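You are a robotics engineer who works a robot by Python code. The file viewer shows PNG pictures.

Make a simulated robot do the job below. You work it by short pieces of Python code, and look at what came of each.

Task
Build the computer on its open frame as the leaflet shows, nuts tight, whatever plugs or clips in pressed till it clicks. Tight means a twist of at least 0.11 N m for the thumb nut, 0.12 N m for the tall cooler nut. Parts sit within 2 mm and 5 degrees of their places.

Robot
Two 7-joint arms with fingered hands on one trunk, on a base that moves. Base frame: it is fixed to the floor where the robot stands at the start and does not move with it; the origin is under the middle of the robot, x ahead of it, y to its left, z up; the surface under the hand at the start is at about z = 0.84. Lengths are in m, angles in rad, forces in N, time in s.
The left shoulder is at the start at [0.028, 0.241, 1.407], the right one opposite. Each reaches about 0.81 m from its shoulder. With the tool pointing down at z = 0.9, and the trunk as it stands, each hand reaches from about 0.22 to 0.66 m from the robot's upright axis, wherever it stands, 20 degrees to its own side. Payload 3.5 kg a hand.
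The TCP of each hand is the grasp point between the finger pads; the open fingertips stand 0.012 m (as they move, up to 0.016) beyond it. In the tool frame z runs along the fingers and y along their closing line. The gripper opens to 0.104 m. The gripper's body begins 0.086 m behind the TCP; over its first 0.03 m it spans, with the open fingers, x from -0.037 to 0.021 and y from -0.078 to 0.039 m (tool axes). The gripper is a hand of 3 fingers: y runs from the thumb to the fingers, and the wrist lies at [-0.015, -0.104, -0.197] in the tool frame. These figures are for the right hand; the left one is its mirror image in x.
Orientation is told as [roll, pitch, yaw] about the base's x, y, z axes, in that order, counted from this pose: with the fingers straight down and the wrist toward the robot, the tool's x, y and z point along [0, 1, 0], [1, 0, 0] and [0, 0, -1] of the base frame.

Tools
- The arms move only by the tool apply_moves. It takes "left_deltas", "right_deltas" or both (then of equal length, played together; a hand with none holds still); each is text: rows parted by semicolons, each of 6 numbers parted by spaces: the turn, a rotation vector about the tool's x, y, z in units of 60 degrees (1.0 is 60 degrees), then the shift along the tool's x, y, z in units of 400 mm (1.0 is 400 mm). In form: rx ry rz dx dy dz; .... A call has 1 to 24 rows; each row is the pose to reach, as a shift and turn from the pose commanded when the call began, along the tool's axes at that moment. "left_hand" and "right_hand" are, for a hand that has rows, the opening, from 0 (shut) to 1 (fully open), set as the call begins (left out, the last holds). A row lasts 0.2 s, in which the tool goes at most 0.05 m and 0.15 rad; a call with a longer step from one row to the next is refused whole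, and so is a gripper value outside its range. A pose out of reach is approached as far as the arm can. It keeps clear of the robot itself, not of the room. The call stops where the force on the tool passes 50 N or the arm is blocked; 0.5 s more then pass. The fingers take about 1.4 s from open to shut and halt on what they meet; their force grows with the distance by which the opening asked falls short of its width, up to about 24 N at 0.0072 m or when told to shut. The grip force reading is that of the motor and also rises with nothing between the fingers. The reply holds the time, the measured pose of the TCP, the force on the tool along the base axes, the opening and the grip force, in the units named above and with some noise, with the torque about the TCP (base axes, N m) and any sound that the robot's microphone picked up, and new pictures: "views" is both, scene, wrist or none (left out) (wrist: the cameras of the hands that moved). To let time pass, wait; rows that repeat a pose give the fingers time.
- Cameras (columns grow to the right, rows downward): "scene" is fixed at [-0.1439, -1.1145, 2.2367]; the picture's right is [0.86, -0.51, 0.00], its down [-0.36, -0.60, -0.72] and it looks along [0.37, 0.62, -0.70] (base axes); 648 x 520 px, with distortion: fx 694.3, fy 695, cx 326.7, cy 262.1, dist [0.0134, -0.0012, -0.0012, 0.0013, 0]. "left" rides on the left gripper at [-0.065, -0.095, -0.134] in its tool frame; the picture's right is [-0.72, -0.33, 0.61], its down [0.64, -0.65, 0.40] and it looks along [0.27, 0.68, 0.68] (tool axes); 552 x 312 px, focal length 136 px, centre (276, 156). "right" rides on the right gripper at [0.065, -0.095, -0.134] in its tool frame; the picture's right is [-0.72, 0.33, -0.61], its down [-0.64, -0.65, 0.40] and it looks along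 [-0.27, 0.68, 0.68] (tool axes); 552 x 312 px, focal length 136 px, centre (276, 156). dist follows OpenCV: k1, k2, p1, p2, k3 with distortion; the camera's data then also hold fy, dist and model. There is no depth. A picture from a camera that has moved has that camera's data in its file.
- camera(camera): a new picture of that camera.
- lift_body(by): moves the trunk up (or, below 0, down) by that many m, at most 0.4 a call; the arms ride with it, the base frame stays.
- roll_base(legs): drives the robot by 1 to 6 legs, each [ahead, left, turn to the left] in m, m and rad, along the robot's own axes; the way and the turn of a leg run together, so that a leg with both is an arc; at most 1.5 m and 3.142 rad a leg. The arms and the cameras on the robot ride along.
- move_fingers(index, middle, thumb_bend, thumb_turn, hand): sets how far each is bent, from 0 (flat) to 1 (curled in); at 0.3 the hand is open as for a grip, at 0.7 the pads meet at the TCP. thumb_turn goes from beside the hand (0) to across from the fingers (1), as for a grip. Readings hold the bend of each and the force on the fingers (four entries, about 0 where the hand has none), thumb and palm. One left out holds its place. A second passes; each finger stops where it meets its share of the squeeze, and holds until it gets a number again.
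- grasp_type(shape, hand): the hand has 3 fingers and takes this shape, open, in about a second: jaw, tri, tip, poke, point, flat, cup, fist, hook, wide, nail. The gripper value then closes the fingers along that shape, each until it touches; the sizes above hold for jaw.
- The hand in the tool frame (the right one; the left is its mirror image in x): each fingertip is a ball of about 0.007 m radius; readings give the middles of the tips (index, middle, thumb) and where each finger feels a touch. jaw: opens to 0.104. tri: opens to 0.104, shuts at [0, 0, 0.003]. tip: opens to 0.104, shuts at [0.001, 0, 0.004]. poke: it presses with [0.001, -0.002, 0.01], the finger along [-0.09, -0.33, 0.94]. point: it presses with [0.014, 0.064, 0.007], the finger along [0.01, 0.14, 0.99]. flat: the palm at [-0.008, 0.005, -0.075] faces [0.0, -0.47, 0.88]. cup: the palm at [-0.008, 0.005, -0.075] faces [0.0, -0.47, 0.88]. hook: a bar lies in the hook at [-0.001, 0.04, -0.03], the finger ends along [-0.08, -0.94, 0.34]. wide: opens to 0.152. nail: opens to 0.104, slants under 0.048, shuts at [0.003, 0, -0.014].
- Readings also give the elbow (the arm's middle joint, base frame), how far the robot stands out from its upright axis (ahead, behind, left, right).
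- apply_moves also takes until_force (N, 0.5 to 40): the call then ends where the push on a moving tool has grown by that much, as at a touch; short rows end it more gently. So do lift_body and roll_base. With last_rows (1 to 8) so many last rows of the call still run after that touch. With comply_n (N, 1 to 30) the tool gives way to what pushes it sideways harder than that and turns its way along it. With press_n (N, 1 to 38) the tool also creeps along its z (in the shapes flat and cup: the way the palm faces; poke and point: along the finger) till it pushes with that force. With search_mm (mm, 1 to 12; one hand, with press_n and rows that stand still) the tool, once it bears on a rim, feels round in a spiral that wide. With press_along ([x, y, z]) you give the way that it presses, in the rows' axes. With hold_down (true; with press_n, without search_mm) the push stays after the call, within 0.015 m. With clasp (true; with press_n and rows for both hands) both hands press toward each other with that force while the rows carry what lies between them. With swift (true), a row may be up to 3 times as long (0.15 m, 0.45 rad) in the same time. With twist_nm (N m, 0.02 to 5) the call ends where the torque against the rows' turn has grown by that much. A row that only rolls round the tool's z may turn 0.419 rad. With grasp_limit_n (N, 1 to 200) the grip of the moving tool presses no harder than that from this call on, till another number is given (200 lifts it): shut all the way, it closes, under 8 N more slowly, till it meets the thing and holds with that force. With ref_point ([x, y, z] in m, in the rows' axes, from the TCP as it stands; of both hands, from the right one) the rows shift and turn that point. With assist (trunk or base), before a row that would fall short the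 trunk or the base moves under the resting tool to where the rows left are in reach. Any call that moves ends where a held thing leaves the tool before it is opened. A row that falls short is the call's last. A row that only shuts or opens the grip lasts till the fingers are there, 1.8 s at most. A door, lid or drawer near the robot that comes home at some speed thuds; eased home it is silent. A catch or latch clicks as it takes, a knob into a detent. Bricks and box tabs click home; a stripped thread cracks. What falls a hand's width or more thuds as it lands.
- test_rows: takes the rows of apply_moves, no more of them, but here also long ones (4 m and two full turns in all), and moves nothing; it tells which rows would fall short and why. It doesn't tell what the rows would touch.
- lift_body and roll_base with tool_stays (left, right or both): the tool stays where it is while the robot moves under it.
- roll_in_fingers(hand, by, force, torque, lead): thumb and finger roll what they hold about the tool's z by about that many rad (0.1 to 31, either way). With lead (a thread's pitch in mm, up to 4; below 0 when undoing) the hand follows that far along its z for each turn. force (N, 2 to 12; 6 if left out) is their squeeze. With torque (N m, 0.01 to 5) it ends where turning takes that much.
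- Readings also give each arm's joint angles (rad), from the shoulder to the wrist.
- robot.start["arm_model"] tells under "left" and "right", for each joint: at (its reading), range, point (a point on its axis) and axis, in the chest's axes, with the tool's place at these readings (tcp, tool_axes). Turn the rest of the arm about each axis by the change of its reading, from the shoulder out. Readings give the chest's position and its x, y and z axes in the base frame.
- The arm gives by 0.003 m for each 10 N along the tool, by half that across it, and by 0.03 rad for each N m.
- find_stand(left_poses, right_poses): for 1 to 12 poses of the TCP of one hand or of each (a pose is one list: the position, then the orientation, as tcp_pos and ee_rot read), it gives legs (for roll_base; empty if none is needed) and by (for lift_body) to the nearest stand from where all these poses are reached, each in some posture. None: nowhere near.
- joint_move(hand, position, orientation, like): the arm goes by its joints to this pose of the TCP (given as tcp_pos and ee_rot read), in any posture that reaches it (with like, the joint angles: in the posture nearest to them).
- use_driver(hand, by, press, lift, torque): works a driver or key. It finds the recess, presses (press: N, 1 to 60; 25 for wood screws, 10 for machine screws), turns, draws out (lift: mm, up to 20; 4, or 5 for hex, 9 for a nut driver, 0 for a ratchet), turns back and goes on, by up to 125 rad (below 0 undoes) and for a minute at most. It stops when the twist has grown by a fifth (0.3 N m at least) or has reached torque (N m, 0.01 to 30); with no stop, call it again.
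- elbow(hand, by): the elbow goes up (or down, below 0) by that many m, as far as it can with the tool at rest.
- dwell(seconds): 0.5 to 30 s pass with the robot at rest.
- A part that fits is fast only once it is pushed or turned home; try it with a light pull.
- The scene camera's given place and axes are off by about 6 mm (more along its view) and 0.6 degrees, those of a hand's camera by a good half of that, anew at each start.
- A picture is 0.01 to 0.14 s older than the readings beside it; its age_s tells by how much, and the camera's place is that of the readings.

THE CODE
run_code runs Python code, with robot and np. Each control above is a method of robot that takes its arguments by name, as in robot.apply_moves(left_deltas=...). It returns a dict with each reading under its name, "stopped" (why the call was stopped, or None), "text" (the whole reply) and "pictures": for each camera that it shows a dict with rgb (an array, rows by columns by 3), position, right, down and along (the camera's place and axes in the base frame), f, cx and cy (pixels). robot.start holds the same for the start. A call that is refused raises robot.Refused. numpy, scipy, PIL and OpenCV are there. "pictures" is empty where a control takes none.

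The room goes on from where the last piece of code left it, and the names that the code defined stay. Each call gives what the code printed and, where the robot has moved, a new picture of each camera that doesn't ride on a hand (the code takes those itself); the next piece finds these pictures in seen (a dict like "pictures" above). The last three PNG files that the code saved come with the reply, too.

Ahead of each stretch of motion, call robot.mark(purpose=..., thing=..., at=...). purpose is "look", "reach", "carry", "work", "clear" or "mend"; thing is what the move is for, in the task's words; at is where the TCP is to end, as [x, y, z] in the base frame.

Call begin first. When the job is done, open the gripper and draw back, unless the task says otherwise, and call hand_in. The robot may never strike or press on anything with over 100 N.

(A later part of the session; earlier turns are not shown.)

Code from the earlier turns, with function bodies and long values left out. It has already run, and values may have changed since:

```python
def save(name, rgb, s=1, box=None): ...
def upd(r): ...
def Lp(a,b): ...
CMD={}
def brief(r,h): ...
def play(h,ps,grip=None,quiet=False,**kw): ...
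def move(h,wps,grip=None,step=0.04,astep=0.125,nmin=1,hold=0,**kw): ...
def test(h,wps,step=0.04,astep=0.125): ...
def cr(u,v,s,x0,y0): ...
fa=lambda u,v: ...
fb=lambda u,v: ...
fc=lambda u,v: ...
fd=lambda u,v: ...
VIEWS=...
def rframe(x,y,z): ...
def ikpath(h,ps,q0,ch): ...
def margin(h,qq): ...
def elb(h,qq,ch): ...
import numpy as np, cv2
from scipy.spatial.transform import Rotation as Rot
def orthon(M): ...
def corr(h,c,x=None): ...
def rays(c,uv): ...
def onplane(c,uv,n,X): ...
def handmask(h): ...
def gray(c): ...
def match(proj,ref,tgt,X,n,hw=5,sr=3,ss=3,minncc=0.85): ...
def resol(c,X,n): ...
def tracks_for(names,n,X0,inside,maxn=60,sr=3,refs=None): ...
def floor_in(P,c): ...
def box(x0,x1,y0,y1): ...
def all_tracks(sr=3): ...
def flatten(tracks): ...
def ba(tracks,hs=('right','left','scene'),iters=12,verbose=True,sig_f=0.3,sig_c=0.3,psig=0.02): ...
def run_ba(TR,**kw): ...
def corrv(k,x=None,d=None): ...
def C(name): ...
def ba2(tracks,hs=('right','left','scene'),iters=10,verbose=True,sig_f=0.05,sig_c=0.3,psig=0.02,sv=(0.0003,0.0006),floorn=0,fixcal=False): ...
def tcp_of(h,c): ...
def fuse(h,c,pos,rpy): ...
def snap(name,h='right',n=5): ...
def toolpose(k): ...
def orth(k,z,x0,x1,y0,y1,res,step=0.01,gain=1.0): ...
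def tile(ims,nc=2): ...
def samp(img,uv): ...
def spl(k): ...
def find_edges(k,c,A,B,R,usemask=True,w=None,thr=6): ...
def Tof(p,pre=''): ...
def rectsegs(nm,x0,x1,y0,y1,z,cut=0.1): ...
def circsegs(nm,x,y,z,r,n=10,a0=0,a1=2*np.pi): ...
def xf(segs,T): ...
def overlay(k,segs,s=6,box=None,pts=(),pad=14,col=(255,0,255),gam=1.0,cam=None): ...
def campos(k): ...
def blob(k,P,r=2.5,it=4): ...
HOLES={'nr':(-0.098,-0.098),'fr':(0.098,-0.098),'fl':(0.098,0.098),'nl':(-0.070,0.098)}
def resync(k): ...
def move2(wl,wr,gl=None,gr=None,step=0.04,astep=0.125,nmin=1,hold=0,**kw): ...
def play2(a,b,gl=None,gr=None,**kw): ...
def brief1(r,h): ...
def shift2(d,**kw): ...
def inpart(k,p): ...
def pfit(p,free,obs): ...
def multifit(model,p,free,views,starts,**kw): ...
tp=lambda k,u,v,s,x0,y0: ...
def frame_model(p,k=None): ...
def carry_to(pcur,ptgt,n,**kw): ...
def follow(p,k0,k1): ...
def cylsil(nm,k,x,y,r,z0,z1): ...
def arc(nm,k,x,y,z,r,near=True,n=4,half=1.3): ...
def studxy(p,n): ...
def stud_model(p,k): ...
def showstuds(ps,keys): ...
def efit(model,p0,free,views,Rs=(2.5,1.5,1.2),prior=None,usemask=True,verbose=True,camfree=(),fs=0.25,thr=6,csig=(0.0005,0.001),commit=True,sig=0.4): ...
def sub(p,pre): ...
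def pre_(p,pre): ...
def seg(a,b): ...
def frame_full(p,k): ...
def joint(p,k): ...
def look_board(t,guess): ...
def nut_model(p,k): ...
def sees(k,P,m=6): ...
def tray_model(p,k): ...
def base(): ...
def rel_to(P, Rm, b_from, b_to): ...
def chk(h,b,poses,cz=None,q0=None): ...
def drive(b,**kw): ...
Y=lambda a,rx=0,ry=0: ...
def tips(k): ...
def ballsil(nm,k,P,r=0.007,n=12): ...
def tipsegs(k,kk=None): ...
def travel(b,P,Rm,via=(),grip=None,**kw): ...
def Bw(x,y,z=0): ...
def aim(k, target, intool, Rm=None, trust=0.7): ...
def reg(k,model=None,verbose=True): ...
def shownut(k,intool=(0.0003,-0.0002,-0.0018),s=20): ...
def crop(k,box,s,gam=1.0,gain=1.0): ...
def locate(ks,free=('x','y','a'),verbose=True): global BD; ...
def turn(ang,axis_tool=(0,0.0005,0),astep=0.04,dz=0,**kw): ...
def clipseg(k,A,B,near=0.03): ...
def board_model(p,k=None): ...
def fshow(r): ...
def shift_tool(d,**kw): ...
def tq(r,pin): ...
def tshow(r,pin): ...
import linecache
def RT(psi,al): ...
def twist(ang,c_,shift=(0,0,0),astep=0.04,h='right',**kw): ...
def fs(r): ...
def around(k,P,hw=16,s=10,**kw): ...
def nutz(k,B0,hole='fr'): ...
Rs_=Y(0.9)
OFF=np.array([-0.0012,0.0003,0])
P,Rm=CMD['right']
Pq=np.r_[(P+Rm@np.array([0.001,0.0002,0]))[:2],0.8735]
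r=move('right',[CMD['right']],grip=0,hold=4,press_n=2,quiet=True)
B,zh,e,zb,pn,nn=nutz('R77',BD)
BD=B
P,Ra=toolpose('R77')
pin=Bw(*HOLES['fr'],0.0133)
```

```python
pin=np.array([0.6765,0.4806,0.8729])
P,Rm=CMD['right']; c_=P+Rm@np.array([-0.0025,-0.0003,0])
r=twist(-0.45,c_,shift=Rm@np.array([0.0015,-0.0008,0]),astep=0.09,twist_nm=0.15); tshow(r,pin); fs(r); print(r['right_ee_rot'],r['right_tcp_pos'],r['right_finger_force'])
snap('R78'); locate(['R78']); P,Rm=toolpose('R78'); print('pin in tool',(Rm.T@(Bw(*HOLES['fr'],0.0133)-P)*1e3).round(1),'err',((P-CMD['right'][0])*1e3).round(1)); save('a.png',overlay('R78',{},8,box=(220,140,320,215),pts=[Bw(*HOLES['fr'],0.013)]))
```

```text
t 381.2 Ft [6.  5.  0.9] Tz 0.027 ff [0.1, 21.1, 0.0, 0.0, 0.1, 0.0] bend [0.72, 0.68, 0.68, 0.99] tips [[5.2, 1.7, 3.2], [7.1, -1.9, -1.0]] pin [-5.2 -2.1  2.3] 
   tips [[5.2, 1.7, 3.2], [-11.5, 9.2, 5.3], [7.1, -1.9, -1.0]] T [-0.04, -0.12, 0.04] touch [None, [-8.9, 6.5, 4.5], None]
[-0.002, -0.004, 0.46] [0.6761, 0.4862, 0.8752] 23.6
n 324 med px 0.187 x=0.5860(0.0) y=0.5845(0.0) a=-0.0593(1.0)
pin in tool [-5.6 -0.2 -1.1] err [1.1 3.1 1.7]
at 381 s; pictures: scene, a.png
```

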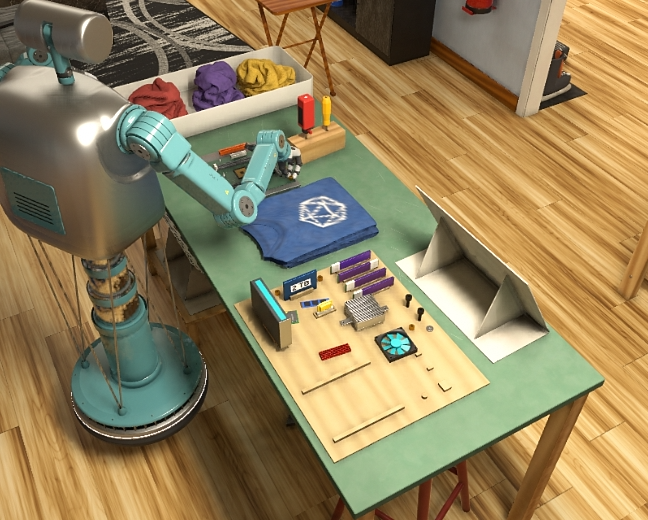

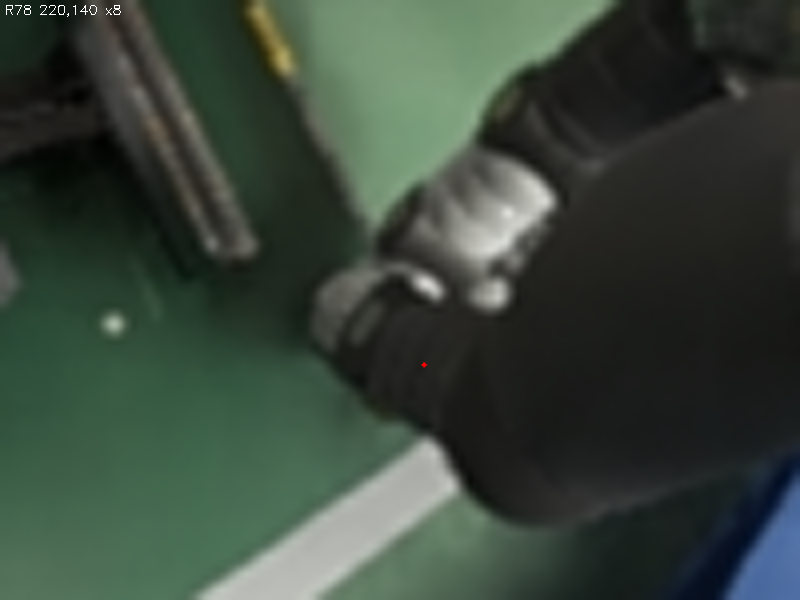

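```python
for k in ['R28','R29','R30','R33','R34']+['R%d'%i for i in range(35,56)]:
    q=VIEWS[k][1]['reading']
    print(k,q['right_shape'],'z %.4f'%q['right_tcp_pos'][2],'yaw',q['right_ee_rot'][2],'w',q['right_gripper_width'],'gf',q['right_finger_force'],[q['right_finger forces'][i] for i in (0,1,4)],(np.array(q['right_fingertips'])*1e3).round(1).tolist(),'F',q['right_wrist_force'],'T',q['right_ft_torque'],[None if t is None else (np.array(t)*1e3).round(1).tolist() for t in q.get('right_touch',[])])
```

```text
R28 tip z 0.8587 yaw 1.202 w 0.0243 gf 0.0 [0.4, 0.0, 0.0] [[0.1, 19.8, 4.4], [-9.2, -3.9, -46.9], [0.3, -21.2, 3.6]] F [0.7, 0.5, 0.8] T [0.03, 0.0, 0.0] [[2.7, 22.2, 12.2], None, None]
R29 tip z 0.8587 yaw 1.202 w 0.0102 gf 0.1 [1.0, 0.0, 0.5] [[0.0, 12.7, 4.7], [-9.2, -3.9, -46.9], [0.3, -13.5, 3.1]] F [-0.1, 0.7, 0.0] T [-0.04, -0.03, 0.01] [[0.5, 11.4, 9.3], None, [0.9, -6.8, 2.7]]
R30 tip z 0.8827 yaw 1.202 w 0.0095 gf 7.6 [7.4, 0.1, 7.5] [[1.9, 10.3, 4.2], [-9.0, -4.6, -51.6], [0.4, -12.9, 2.4]] F [0.7, -0.2, 0.1] T [0.04, 0.02, 0.02] [[0.0, 7.4, 4.2], None, [0.7, -6.6, 2.7]]
R33 tip z 0.8850 yaw 0.803 w 0.0092 gf 7.8 [7.4, 0.1, 7.6] [[1.9, 10.3, 4.2], [-8.9, -1.8, -57.7], [0.4, -12.9, 2.4]] F [0.3, 0.0, 0.5] T [0.0, 0.02, 0.0] [[-0.5, 7.1, 4.3], None, [0.9, -6.5, 2.8]]
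R34 tip z 0.8783 yaw 0.803 w 0.009 gf 8.4 [8.4, 0.0, 8.6] [[1.9, 10.3, 4.2], [-9.0, -1.8, -58.2], [0.4, -12.9, 2.4]] F [-1.3, 0.1, 2.2] T [0.03, 0.0, 0.0] [[1.1, 6.1, 4.1], None, [0.3, -8.3, 2.9]]
R35 tip z 0.8743 yaw 0.803 w 0.016 gf 0.0 [0.9, 0.1, 0.0] [[5.5, 13.6, 4.4], [-9.2, -3.3, -51.6], [-4.3, -15.8, 3.1]] F [0.0, -0.9, 1.3] T [-0.02, 0.01, 0.02] [[10.2, 15.8, 12.0], None, None]
R36 tip z 0.8741 yaw -0.642 w 0.0207 gf 0.2 [0.0, 0.0, 6.6] [[0.3, 17.6, 4.9], [-9.3, -3.7, -48.4], [-0.2, -20.3, 3.7]] F [1.1, -0.2, 6.8] T [0.07, 0.08, 0.0] [None, None, [4.4, -22.5, 12.0]]
R37 tri z 0.9047 yaw 0.9 w 0.0961 gf 0.2 [0.0, 0.0, 0.0] [[7.5, 56.7, 3.5], [-9.1, 53.9, 3.6], [0.2, -58.6, 1.7]] F [-0.2, 0.2, 0.7] T [0.01, 0.03, 0.0] []
R38 tri z 0.9047 yaw 0.9 w 0.0961 gf 0.2 [0.0, 0.0, 0.0] [[7.5, 56.7, 3.5], [-9.1, 53.9, 3.6], [0.2, -58.6, 1.7]] F [-0.2, 0.2, 0.7] T [0.01, 0.03, 0.0] []
R39 tri z 0.8743 yaw 0.9 w 0.023 gf 0.0 [0.1, 0.1, 0.1] [[9.6, 18.4, 3.0], [-9.2, 18.4, 4.4], [-0.8, -19.5, 3.0]] F [-0.5, -0.2, -0.8] T [-0.04, -0.03, -0.01] []
R40 tri z 0.8744 yaw 0.903 w 0.0089 gf 15.7 [6.9, 7.0, 12.5] [[8.3, 8.4, 3.0], [-10.2, 7.4, 3.4], [0.0, -12.2, 1.8]] F [-0.2, 0.6, -0.1] T [0.02, -0.05, 0.08] [[5.0, 6.1, 3.6], [-6.9, 5.7, 2.8], [1.4, -6.9, 2.1]]
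R41 tri z 0.8749 yaw -0.199 w 0.0051 gf 24.1 [15.8, 4.6, 19.5] [[7.2, 10.9, 4.4], [-9.9, -1.0, -0.1], [-1.7, -9.9, 1.4]] F [-4.7, -3.0, 0.8] T [0.02, -0.04, 0.08] [[6.1, 6.5, 4.2], [-4.6, 1.0, -0.4], [0.0, -5.0, 0.7]]
R42 tri z 0.8756 yaw -0.199 w 0.021 gf 0.0 [0.0, 0.0, 0.1] [[9.5, 18.0, 3.9], [-9.4, 17.9, 4.6], [0.1, -18.1, 2.9]] F [0.7, 0.6, -0.6] T [0.02, -0.02, 0.03] []
R43 tip z 0.8957 yaw 0.898 w 0.0984 gf 0.1 [0.0, 0.1, 0.0] [[0.2, 58.4, 3.2], [-8.6, -2.7, -44.5], [0.1, -57.6, 2.1]] F [0.0, 0.1, 0.4] T [-0.01, -0.02, -0.02] []
R44 tip z 0.8750 yaw 0.898 w 0.0227 gf 0.0 [0.1, 0.1, 0.0] [[-0.1, 17.9, 3.6], [-8.9, -3.5, -47.6], [-0.6, -19.2, 3.0]] F [0.1, -0.1, -0.8] T [0.03, -0.03, -0.02] []
R45 tip z 0.8743 yaw -0.668 w 0.0191 gf 0.0 [0.0, 0.0, 4.5] [[-0.3, 15.2, 4.1], [-8.5, -3.1, -46.9], [0.8, -18.6, 3.4]] F [-0.8, 0.1, 3.3] T [0.07, 0.06, 0.03] [None, None, [5.7, -21.8, 11.7]]
R46 tip z 0.8981 yaw 0.901 w 0.0238 gf 0.1 [0.0, 0.0, 0.1] [[-0.2, 19.6, 3.8], [-7.2, -3.6, -48.4], [-0.3, -19.8, 3.1]] F [-0.4, -0.4, 0.2] T [0.0, 0.03, 0.01] []
R47 fingers z 0.8978 yaw 0.896 w 0.0294 gf 0.1 [0.0, 0.0, 0.1] [[-0.2, 19.6, 3.8], [-7.2, -3.6, -48.4], [16.1, -21.8, 2.7]] F [0.3, -0.1, 0.0] T [0.05, 0.0, 0.0] []
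R48 fingers z 0.8767 yaw 0.896 w 0.0274 gf 0.1 [0.1, 0.1, 0.0] [[-0.2, 19.6, 3.8], [-7.2, -3.6, -48.4], [10.0, -22.2, 2.6]] F [-0.1, 0.2, -0.4] T [0.02, -0.02, -0.05] []
R49 fingers z 0.8787 yaw 0.898 w 0.0 gf 3.4 [6.9, 0.0, 0.1] [[7.9, 3.1, 1.7], [-7.2, -3.6, -48.4], [14.9, -1.3, 0.0]] F [0.2, 8.5, 1.1] T [0.03, 0.03, -0.02] [[7.3, 0.1, 2.6], None, None]
R50 fingers z 0.8764 yaw 0.897 w 0.0299 gf 0.1 [0.1, 0.0, 0.0] [[6.7, 19.6, 3.8], [-7.2, -3.6, -48.4], [16.6, -22.5, 2.8]] F [-0.4, -0.1, -0.3] T [0.0, 0.02, -0.06] []
R51 fingers z 0.8770 yaw 0.897 w 0.0281 gf 0.1 [0.0, 0.0, 0.0] [[6.5, 19.9, 4.4], [-7.2, -3.6, -48.4], [12.9, -21.9, 2.7]] F [0.0, 0.3, -0.4] T [0.0, -0.01, 0.02] []
R52 fingers z 0.8757 yaw 0.898 w 0.0068 gf 7.9 [5.8, 0.0, 9.9] [[5.1, 7.7, 4.2], [-7.2, -3.6, -48.4], [15.6, -12.4, 4.9]] F [-0.3, -5.4, 0.9] T [-0.02, 0.01, 0.08] [[8.7, 4.6, 4.4], None, [13.8, -6.9, 3.2]]
R53 fingers z 0.8772 yaw 0.897 w 0.0287 gf 0.0 [0.1, 0.0, 0.0] [[5.9, 19.6, 4.5], [-7.2, -3.6, -48.4], [14.1, -23.2, 3.7]] F [-0.3, -0.7, -0.4] T [0.04, 0.0, 0.01] []
R54 tip z 0.8770 yaw 0.897 w 0.0211 gf 0.1 [0.1, 0.0, 0.2] [[1.4, 13.3, 3.3], [-9.7, -3.4, -49.7], [0.3, -15.1, 2.2]] F [-1.1, 0.8, -0.6] T [-0.02, -0.02, -0.01] []
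R55 tip z 0.8771 yaw 0.897 w 0.0224 gf 0.1 [0.0, 0.1, 0.0] [[0.6, 18.7, 3.6], [-9.6, -4.6, -47.1], [-0.2, -20.3, 3.2]] F [0.6, 0.3, 0.5] T [0.03, 0.02, -0.02] []
at 381 s; pictures: none, as the robot has not moved
```

```python
P,Rm=CMD['right']; pin=np.array([0.6775,0.4805,0.8729])
robot.mark(purpose='mend',thing='thumb nut',at=[float(v) for v in np.r_[pin[:2],0.876]])
r=move('right',[(P+Rm@np.array([0.002,0.001,0])+[0,0,0.002],Rm)],grip=0.22,nmin=3,quiet=True); tshow(r,pin); fs(r)
r=move('right',[(np.r_[P[:2],0.892],Rm),(np.r_[pin[:2],0.893],Rm)],step=0.01,quiet=True)
r=upd(robot.grasp_type(shape='tri',hand='right'))
r=twist(0.6,CMD['right'][0],astep=0.3,twist_nm=0.06,grip=0.21); tshow(r,pin); print(r['right_ee_rot'])
snap('R79'); B,zh,e,zb,pn,nn=nutz('R79',BD); BD=B; P,Ra=toolpose('R79'); pin=Bw(*HOLES['fr'],0.0133); print('pin',pin,'in tool',(Ra.T@(pin-P)*1e3).round(1),'hole z',zh,e,zb,'err',((P-CMD['right'][0])*1e3).round(1)); save('a.png',overlay('R79',{},8,box=(220,140,320,215),pts=[pin])); fs(r)
```

```text
t 382.2 Ft [ 0.5 -1.2  0.2] Tz -0.015 ff [0.1, 0.1, 0.1, 0.0, 0.0, 0.0] bend [0.61, 0.61, 0.62, 1.0] tips [[6.1, 17.9, 4.1], [-1.1, -20.8, 3.2]] pin [-4.1  1.   3.8] 
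   tips [[6.1, 17.9, 4.1], [-10.8, 18.9, 3.5], [-1.1, -20.8, 3.2]] T [0.0, -0.01, -0.02] touch []
t 385.4 Ft [-0.3  0.4 -0.2] Tz -0.030 ff [0.0, 0.0, 0.0, 0.1, 0.1, 0.0] bend [0.5, 0.49, 0.48, 1.0] tips [[7.9, 31.3, 4.2], [-0.6, -32.0, 2.6]] pin [ 0.8 -1.4 21.3] 
[-0.005, -0.007, 1.052]
pin [0.6774 0.4812 0.8764] in tool [ 1.8 -0.3 17.7] hole z 0.013899999999999964 0.4169364675444323 0.003726766603803222 err [ 1.5 -0.   1.1]
   tips [[7.9, 31.3, 4.2], [-8.9, 35.0, 3.6], [-0.6, -32.0, 2.6]] T [-0.03, -0.01, -0.03] touch []
at 386 s; pictures: scene, a.png
```

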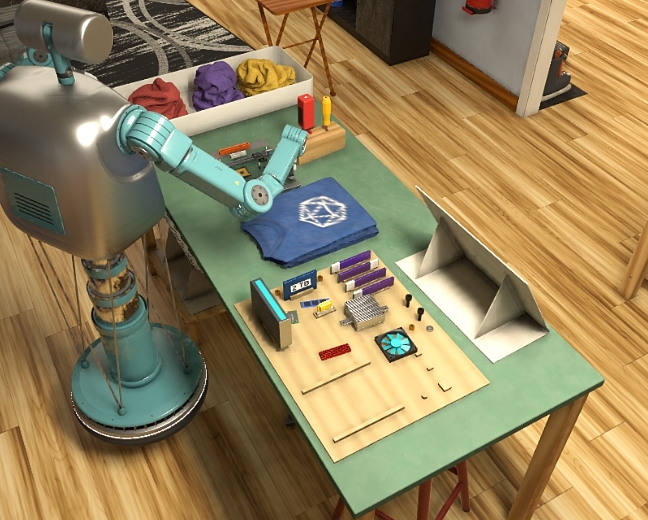

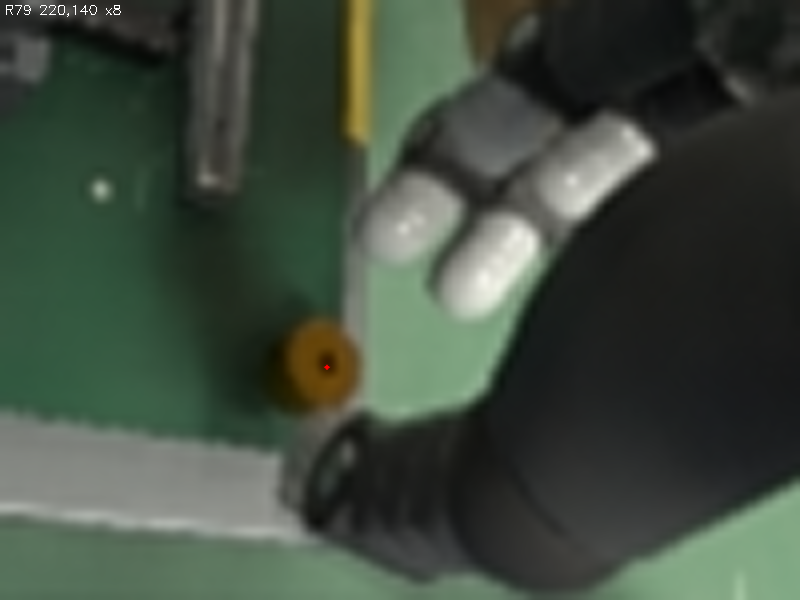

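```python
P,Rm=CMD['right']; Pq=np.r_[(P+Rm@np.array([0.0016,-0.0003,0]))[:2],0.8752]
r=move('right',[(Pq,Rm)],step=0.005,until_force=2,quiet=True); tshow(r,pin); fs(r); print(r['right_tcp_pos'],CMD['right'][0])
snap('R80'); B,zh,e,zb,pn,nn=nutz('R80',BD); BD=B; P,Ra=toolpose('R80'); pin=Bw(*HOLES['fr'],0.0133); print('pin',pin,'in tool',(Ra.T@(pin-P)*1e3).round(1),'hole z',zh,e,zb,'err',((P-CMD['right'][0])*1e3).round(1)); save('a.png',overlay('R80',{},8,box=(220,140,320,215),pts=[pin]))
```

```text
t 387.0 Ft [-0.3  0.5  0.2] Tz -0.010 ff [0.0, 0.0, 0.0, 0.0, 0.0, 0.0] bend [0.62, 0.62, 0.62, 1.0] tips [[7.3, 18.4, 4.1], [-0.3, -19.1, 3.6]] pin [-0.6  0.3 -1. ] 
   tips [[7.3, 18.4, 4.1], [-8.4, 17.5, 4.3], [-0.3, -19.1, 3.6]] T [-0.01, 0.0, -0.01] touch []
[0.6767, 0.4812, 0.8754] [0.676  0.481  0.8752]
pin [0.6773 0.4801 0.8764] in tool [-0.9 -0.2 -1. ] hole z 0.013399999999999967 0.513825767254568 0.003017939512980572 err [ 0.6 -0.4  0.2]
at 387 s; pictures: scene, a.png
```

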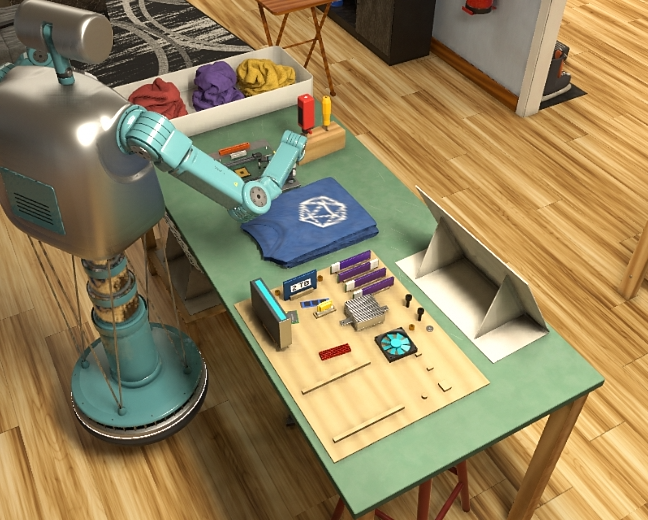

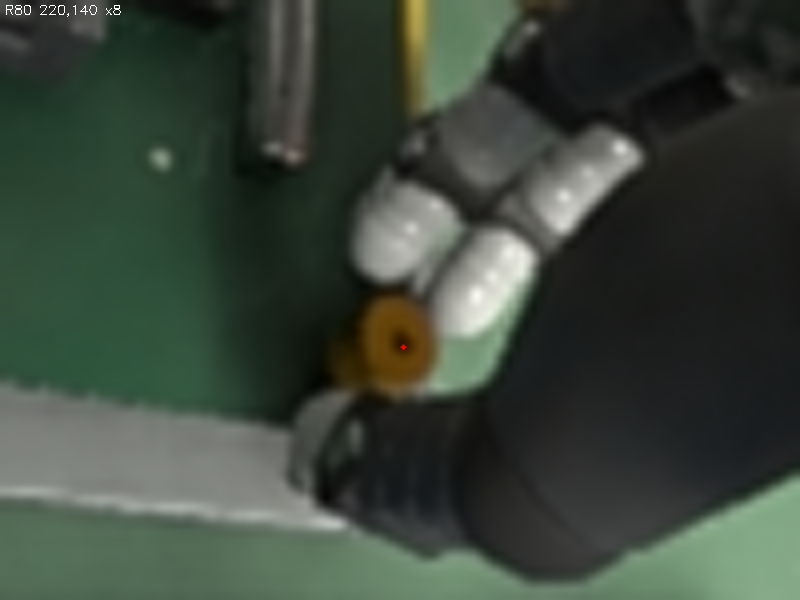

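```python
robot.mark(purpose='work',thing='thumb nut',at=[float(v) for v in CMD['right'][0]])
def snapturn(ang,n,nh=3,h='right',**kw):
    P,Rm=CMD[h]; ps=[(P,Rm)]*nh+[(P,Rot.from_euler('z',ang*i/n).as_matrix()@Rm) for i in range(1,n+1)]
    return play(h,ps,quiet=True,**kw)
r=snapturn(-0.6,2,nh=3,grip=0,twist_nm=0.12); tshow(r,pin); fs(r); print(r['right_ee_rot'],r['right_tcp_pos'],r['right_finger_force'])
snap('R81'); locate(['R81']); P,Rm=toolpose('R81'); print('pin in tool',(Rm.T@(Bw(*HOLES['fr'],0.0133)-P)*1e3).round(1),'err',((P-CMD['right'][0])*1e3).round(1)); save('a.png',overlay('R81',{},8,box=(220,140,320,215),pts=[Bw(*HOLES['fr'],0.013)]))
```

```text
t 388.9 Ft [ 4.4 -2.8 -0.3] Tz 0.013 ff [27.3, 28.1, 0.0, 0.1, 21.7, 0.0] bend [0.71, 0.66, 0.67, 1.0] tips [[8.6, 3.2, 2.6], [-2.6, -10.0, 2.2]] pin [-2.1  0.7 -1.5] 
   tips [[8.6, 3.2, 2.6], [-5.5, 11.5, 4.0], [-2.6, -10.0, 2.2]] T [-0.05, -0.08, 0.01] touch [[6.1, 3.9, 2.0], [-3.8, 9.3, 3.7], [-2.2, -5.2, 2.6]]
[0.005, -0.002, 0.447] [0.6757, 0.4817, 0.8749] 24.3
n 318 med px 0.206 x=0.5857(0.0) y=0.5848(0.0) a=-0.0589(1.0)
pin in tool [-1.3  2.1 -1.4] err [-0.7  0.4 -0.2]
at 389 s; pictures: scene, a.png
```

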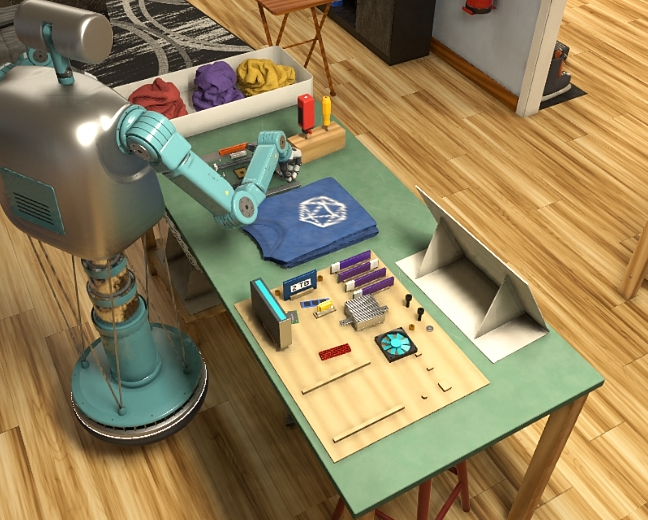

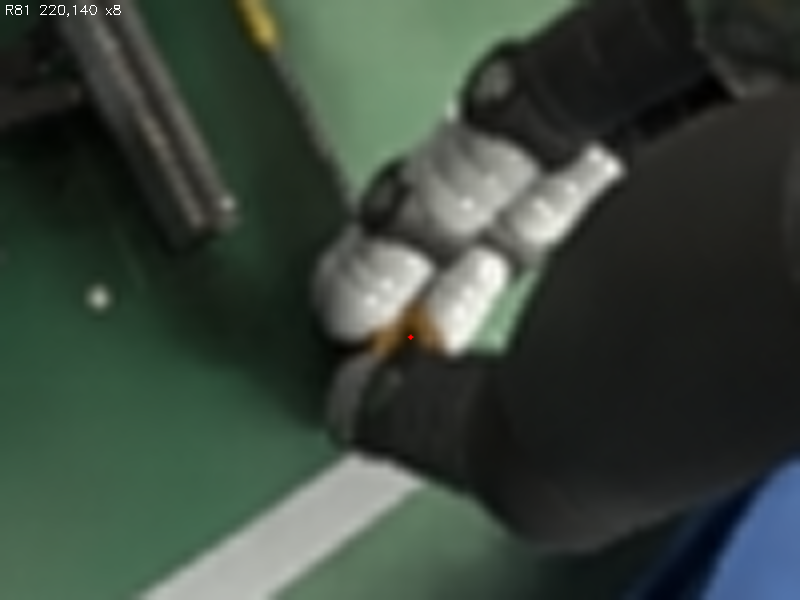

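```python
P,Rm=CMD['right']; c_=P+Rm@np.array([0.0005,0.0005,0]); y0=r['right_ee_rot'][2]
r=twist(-0.24,c_,shift=Rm@np.array([0.0015,-0.001,0]),astep=0.06,twist_nm=0.07); tshow(r,pin); fs(r); print(r['right_ee_rot'][2]-y0,r['right_tcp_pos'],r['right_finger_force'])
```

```text
t 390.1 Ft [-1.3 -7.5 -0.4] Tz 0.002 ff [0.0, 0.1, 0.0, 0.0, 15.8, 0.0] bend [0.72, 0.74, 0.71, 1.0] tips [[7.7, -0.6, 0.5], [0.6, 1.5, -0.7]] pin [-0.9  4.7 -2.7] stopped in row 4 (right hand): the torque grew by the amount asked; the commanded pose is now the measured one
   tips [[7.7, -0.6, 0.5], [-10.2, -2.1, -1.1], [0.6, 1.5, -0.7]] T [-0.04, -0.02, -0.01] touch [None, None, [1.2, 3.2, -0.3]]
-0.10599999999999998 [0.6725, 0.4793, 0.8737] 24.0
at 390 s; pictures: scene
```

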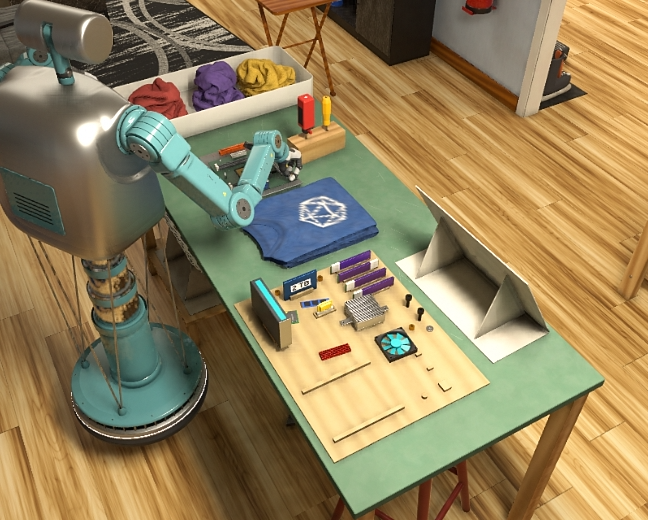

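```python
P,Rm=CMD['right']
robot.mark(purpose='clear',thing='thumb nut',at=[float(v) for v in P+[0,0,0.03]])
d=Rm@np.array([-0.0005,-0.004,0])
for i in range(3):
    r=move('right',[(P+d+[0,0,0.002],Rm),(P+d+[0,0,0.03],Rm)] if i==0 else [(P+d+[0,0,0.03],Rm)],step=0.008,quiet=True); tshow(r,pin)
    if not r['stopped']: break
snap('R82'); B,zh,e,zb,pn,nn=nutz('R82',BD); print(B['x'],B['y'],B['a'],zh,e,zb); BD=B; pin=Bw(*HOLES['fr'],0.0133); save('a.png',overlay('R82',board_model(BD,'R82'),3,box=(0,0,330,250),pts=[pin]))
```

```text
t 391.5 Ft [-0.2  0.2 -0.8] Tz -0.019 ff [0.0, 0.0, 0.1, 0.0, 0.0, 0.1] bend [0.72, 0.74, 0.76, 1.0] tips [[9.7, -0.8, 1.3], [2.6, 4.2, -2.0]] pin [-2.4  6.6 28.5] 
0.586875574011822 0.5859922557640252 -0.02834050545967313 0.014799999999999959 1.2016040815818785 0.008393112472557918
at 392 s; pictures: scene, a.png
```

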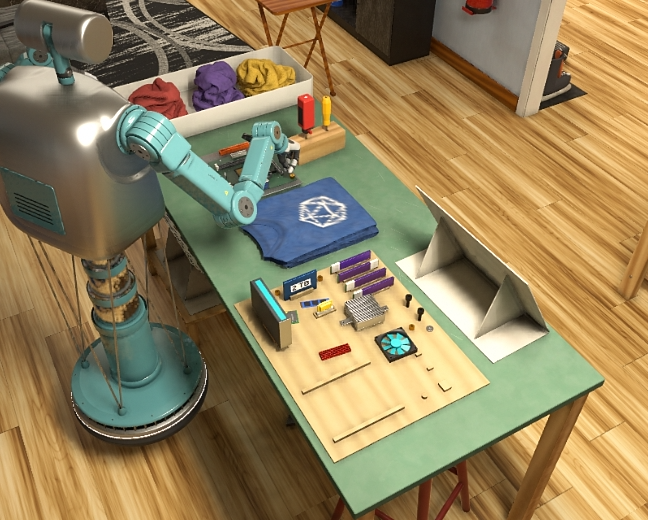

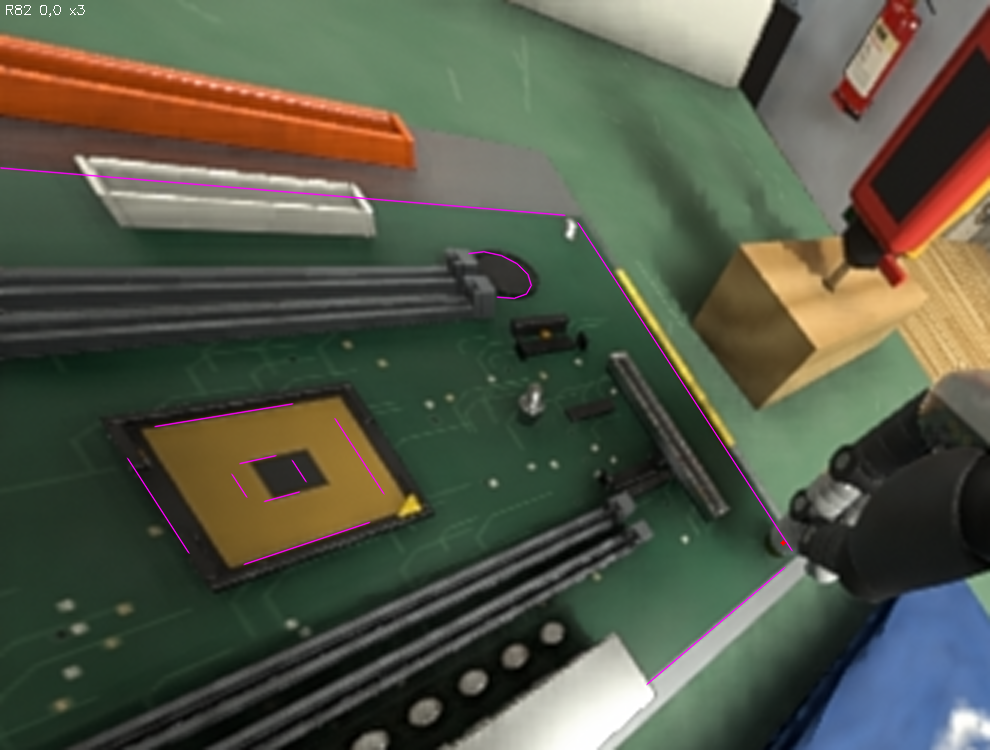

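```python
BD=multifit(board_model,dict(BD,x=0.586,y=0.585,a=-0.058),['x','y','a'],['R82'],[dict(x=dx,y=dy,a=da) for dx in (0,0.003,0.006) for dy in (0,0.002) for da in (0,0.02)],thr=4,Rs=(4,2.5,1.2))
save('a.png',overlay('R82',board_model(BD,'R82'),3,box=(0,0,330,250),pts=[Bw(*HOLES['fr'],0.0133)]))
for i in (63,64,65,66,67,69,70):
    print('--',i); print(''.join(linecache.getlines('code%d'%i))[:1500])
```

```text
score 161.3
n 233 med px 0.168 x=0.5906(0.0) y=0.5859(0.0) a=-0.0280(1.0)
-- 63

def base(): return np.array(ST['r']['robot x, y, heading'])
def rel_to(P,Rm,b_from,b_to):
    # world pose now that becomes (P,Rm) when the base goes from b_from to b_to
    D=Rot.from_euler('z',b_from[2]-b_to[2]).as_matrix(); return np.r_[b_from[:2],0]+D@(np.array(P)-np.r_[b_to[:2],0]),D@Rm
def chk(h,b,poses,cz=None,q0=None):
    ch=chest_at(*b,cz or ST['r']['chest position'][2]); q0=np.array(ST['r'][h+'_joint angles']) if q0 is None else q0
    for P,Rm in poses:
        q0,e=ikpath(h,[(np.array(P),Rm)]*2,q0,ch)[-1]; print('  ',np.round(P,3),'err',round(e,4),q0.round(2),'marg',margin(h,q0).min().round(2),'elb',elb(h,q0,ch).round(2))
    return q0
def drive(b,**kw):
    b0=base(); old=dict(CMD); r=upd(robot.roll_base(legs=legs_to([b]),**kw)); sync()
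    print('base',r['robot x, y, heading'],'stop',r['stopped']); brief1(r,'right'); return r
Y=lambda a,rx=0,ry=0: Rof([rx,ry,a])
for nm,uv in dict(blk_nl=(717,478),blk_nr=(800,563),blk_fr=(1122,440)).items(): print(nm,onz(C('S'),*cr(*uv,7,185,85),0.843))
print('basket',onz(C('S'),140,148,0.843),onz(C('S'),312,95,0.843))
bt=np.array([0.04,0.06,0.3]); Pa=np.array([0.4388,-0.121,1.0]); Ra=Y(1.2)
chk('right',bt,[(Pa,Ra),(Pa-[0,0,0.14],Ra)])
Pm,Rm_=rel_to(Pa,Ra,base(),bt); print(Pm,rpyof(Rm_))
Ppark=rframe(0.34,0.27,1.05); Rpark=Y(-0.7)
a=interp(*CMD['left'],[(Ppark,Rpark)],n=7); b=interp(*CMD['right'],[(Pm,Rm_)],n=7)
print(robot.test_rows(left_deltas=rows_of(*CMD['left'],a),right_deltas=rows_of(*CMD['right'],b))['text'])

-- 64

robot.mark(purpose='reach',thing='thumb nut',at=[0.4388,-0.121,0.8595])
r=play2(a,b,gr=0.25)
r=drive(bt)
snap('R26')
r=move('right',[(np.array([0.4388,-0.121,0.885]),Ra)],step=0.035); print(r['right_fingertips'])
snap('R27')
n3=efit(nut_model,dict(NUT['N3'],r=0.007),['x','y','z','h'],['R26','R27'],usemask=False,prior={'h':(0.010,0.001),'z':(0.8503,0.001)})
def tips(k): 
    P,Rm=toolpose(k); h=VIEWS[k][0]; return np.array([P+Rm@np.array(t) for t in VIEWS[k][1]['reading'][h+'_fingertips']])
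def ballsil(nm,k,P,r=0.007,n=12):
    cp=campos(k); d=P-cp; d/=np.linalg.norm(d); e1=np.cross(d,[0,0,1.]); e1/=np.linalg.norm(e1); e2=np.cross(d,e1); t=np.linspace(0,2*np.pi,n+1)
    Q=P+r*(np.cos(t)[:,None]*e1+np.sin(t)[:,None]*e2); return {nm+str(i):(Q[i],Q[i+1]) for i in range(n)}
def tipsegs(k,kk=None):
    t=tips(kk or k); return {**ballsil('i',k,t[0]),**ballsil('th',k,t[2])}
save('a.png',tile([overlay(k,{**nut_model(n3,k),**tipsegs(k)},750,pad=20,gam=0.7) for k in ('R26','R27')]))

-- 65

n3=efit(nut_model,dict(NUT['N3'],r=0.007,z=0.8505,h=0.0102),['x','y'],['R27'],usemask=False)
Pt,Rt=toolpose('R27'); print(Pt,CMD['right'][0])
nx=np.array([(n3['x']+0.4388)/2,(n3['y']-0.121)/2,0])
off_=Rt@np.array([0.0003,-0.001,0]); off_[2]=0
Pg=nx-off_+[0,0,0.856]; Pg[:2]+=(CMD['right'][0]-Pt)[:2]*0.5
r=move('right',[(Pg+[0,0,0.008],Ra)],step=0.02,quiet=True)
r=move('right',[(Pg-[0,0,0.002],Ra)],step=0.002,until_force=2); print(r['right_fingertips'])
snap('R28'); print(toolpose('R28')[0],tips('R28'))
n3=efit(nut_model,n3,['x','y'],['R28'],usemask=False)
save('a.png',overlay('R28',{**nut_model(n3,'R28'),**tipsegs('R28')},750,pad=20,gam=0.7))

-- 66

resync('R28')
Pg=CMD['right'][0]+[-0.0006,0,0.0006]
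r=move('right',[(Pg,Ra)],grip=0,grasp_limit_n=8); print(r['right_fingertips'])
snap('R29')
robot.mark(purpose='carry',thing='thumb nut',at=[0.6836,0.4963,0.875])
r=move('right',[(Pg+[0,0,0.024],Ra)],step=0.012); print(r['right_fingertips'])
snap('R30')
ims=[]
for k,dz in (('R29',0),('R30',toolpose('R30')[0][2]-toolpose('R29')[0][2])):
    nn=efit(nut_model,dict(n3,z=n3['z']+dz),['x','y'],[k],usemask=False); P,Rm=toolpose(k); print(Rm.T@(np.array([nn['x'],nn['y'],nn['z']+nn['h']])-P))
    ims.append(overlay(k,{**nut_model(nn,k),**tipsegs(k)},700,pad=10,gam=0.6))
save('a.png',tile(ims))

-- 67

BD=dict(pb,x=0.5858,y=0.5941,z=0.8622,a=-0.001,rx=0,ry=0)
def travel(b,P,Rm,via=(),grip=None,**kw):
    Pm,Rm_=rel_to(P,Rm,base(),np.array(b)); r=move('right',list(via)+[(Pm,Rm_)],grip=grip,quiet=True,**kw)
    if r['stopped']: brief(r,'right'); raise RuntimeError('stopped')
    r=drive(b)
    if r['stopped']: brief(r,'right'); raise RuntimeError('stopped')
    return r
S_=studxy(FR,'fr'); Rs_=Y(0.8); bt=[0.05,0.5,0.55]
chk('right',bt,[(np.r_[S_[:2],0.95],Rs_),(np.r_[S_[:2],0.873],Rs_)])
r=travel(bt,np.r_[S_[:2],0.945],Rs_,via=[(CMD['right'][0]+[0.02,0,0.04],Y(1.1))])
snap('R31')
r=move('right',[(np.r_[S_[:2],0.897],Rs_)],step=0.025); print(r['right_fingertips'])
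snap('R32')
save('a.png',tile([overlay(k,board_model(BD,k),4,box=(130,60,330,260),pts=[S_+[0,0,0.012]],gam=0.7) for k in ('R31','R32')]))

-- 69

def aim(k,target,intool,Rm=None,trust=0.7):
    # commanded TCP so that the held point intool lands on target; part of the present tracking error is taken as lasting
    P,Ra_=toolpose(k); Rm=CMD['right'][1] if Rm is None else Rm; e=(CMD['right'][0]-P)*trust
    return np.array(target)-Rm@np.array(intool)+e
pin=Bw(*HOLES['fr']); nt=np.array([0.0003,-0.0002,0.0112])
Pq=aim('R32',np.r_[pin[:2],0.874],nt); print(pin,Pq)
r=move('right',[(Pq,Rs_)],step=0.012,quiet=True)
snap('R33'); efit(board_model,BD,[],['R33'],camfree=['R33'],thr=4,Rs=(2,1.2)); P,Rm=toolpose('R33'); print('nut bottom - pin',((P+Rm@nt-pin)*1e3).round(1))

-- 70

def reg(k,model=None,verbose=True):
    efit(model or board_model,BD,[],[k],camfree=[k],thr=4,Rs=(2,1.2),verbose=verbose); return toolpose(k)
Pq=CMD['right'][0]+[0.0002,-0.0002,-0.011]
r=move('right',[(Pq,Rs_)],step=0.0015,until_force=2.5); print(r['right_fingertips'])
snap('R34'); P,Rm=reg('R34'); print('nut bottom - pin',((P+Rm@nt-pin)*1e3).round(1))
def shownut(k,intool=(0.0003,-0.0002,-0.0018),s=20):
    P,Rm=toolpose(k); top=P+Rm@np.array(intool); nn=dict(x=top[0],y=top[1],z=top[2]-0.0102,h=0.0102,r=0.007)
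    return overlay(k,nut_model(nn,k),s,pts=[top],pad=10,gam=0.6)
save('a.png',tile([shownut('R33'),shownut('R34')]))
at 392 s; pictures: a.png
```

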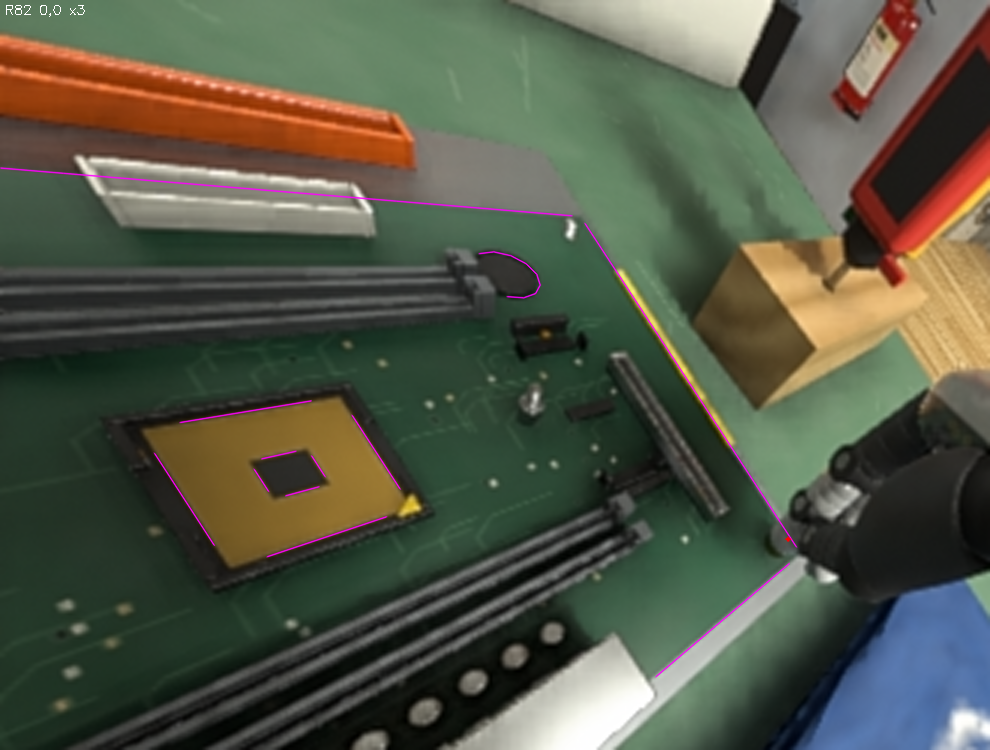

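```python
N2=np.array([0.5406,0.058,0.8595])
for b in ([0.055,0.25,0.3],[0.055,0.2,0.3],[0.055,0.15,0.4]):
    for psi in (1.85,):
        print(b,psi); chk('right',b,[(N2+[0,0,0.11],Y(psi)),(N2,Y(psi))])
fl=Bw(*HOLES['fl'],0.014)
for b in ([0.055,0.55,0.55],[0.06,0.62,0.55]):
    print(b); chk('right',b,[(fl+[0,0,0.08],Y(1.0)),(fl,Y(1.0)),(fl,Y(0.0))])
save('a.png',tile([orth('R27',0.85,0.38,0.74,-0.1,0.12,0.0005,0.02),orth('R18',0.85,0.38,0.74,-0.1,0.12,0.0005,0.02)]))
snap('S82','scene'); save('b.png',crop('S82',(230,240,460,420),5))
```

```text
[0.055, 0.25, 0.3] 1.85
   [0.541 0.058 0.97 ] err 0.0 [ 0.46  0.64 -0.02  1.58  1.34 -1.88 -1.27] marg 0.13 elb [ 0.33 -0.11  1.07]
   [0.541 0.058 0.86 ] err 0.0 [ 0.37  0.58 -0.09  1.35  1.23 -1.67 -1.53] marg 0.33 elb [ 0.31 -0.09  1.05]
[0.055, 0.2, 0.3] 1.85
   [0.541 0.058 0.97 ] err 0.0 [ 0.51  0.58 -0.12  1.6   1.3  -1.83 -1.18] marg 0.17 elb [ 0.34 -0.13  1.07]
   [0.541 0.058 0.86 ] err 0.0 [ 0.41  0.52 -0.19  1.37  1.2  -1.62 -1.43] marg 0.38 elb [ 0.32 -0.12  1.05]
[0.055, 0.15, 0.4] 1.85
   [0.541 0.058 0.97 ] err 0.0 [ 0.44  0.6  -0.11  1.71  1.3  -1.77 -1.06] marg 0.24 elb [ 0.36 -0.17  1.06]
   [0.541 0.058 0.86 ] err 0.0 [ 0.33  0.54 -0.17  1.49  1.2  -1.56 -1.31] marg 0.45 elb [ 0.33 -0.16  1.04]
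[0.055, 0.55, 0.55]
   [0.691 0.681 0.957] err 0.0 [ 0.81  0.31 -0.35  1.19  0.64 -1.25 -0.25] marg 0.71 elb [0.44 0.41 1.09]
   [0.691 0.681 0.877] err 0.0 [ 0.76  0.26 -0.36  0.99  0.64 -1.03 -0.36] marg 0.66 elb [0.43 0.42 1.08]
   [0.691 0.681 0.877] err 0.0 [ 0.72  0.06 -0.36  1.05 -0.21 -1.27  0.87] marg 0.46 elb [0.39 0.46 1.07]
[0.06, 0.62, 0.55]
   [0.691 0.681 0.957] err 0.0 [ 0.67  0.47 -0.28  1.4   0.75 -1.31 -0.26] marg 0.7 elb [0.44 0.42 1.08]
   [0.691 0.681 0.877] err 0.0 [ 0.6   0.42 -0.3   1.23  0.73 -1.1  -0.37] marg 0.82 elb [0.42 0.42 1.06]
   [0.691 0.681 0.877] err 0.0 [ 0.54  0.16 -0.24  1.34 -0.17 -1.33  0.74] marg 0.56 elb [0.38 0.48 1.03]
at 392 s; pictures: a.png, b.png
```

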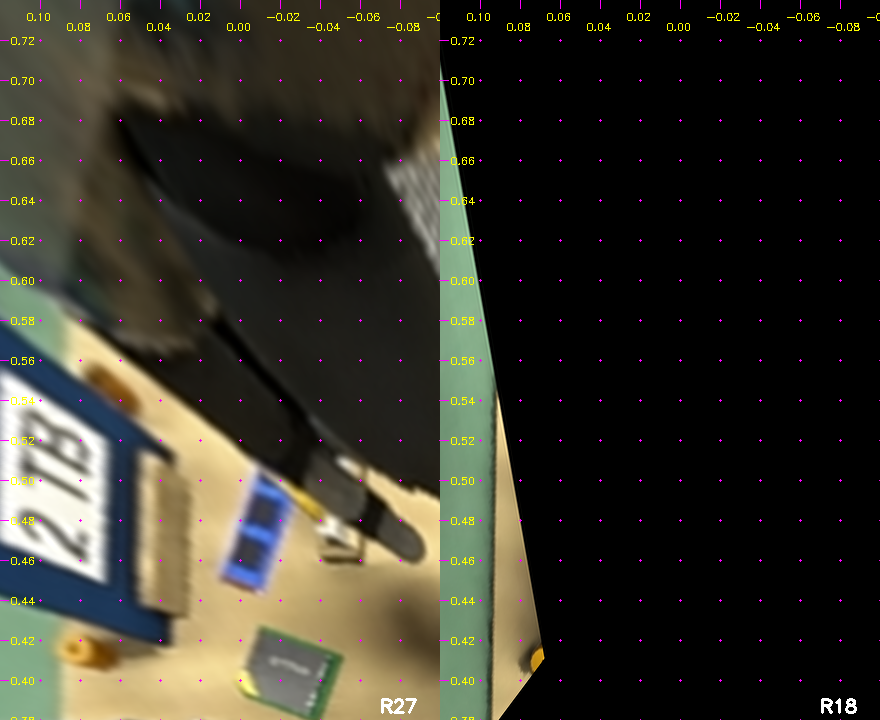

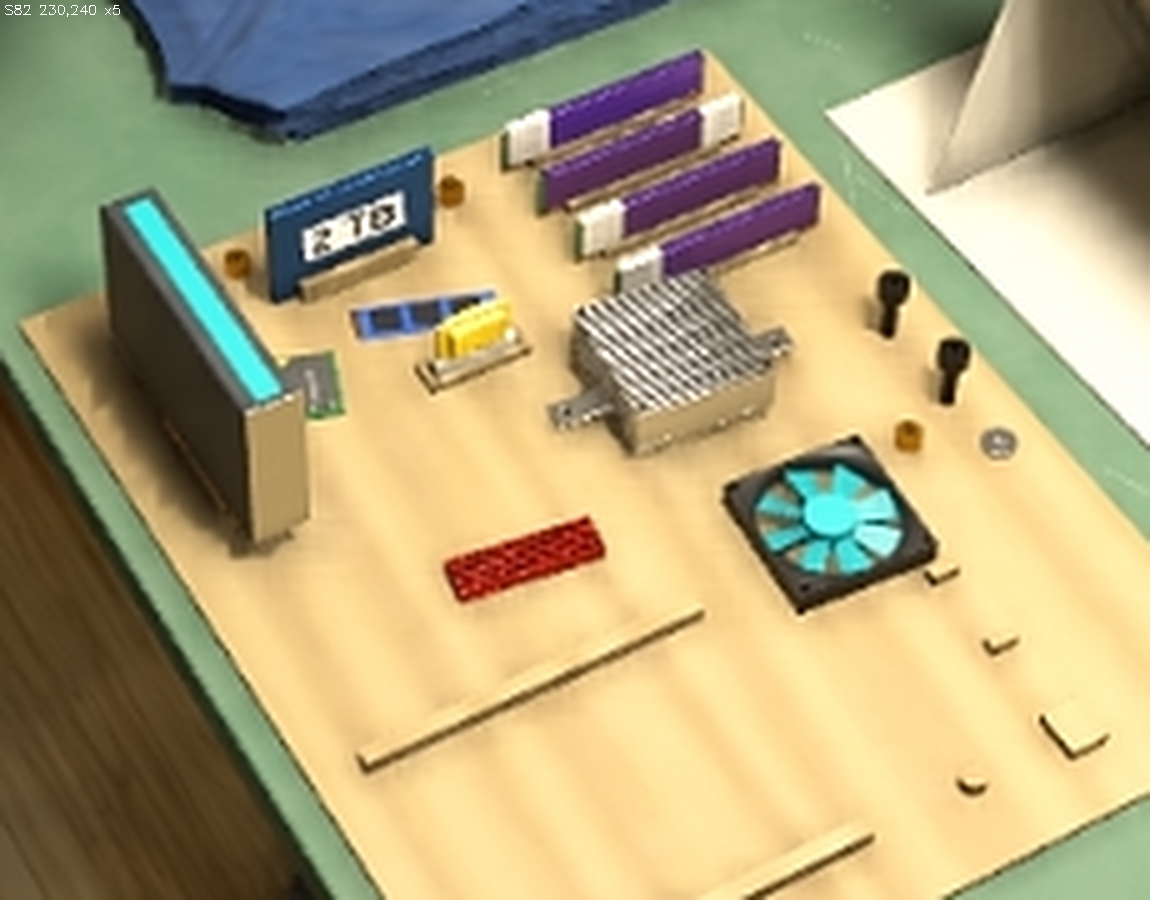

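```python
Ra=Y(1.92); bt=[0.055,0.2,0.35]
robot.mark(purpose='reach',thing='thumb nut',at=[float(v) for v in N2])
r=upd(robot.grasp_type(shape='tip',hand='right'))
snap('R83'); save('b.png',crop('R83',(220,140,320,215),6))
r=travel(bt,np.r_[N2[:2],0.965],Ra,via=[(CMD['right'][0]+[0,-0.01,0.04],Y(0.5))],grip=0.23,astep=0.145)
snap('R84')
n2=efit(nut_model,dict(x=N2[0],y=N2[1],z=0.8505,h=0.0102,r=0.0073),['x','y'],['R84'],usemask=False)
save('a.png',overlay('R84',{**nut_model(n2,'R84'),**tipsegs('R84')},3,box=(120,60,420,300),gam=0.8))
```

```text
base [0.0482, 0.2025, 0.355] stop None
    right P [0.5416 0.0568 0.9652] rpy [-0.008 -0.002  1.932] F [0.3, -0.5, 0.7] T [0.03, -0.02, 0.02] w 0.0255 gf 0.0 [0.1, 0.1, 0.0, 0.0, 0.1, 0.0]
n 24 med px 0.179 x=0.5396(0.3) y=0.0579(0.3)
at 400 s; pictures: scene, b.png, a.png
```

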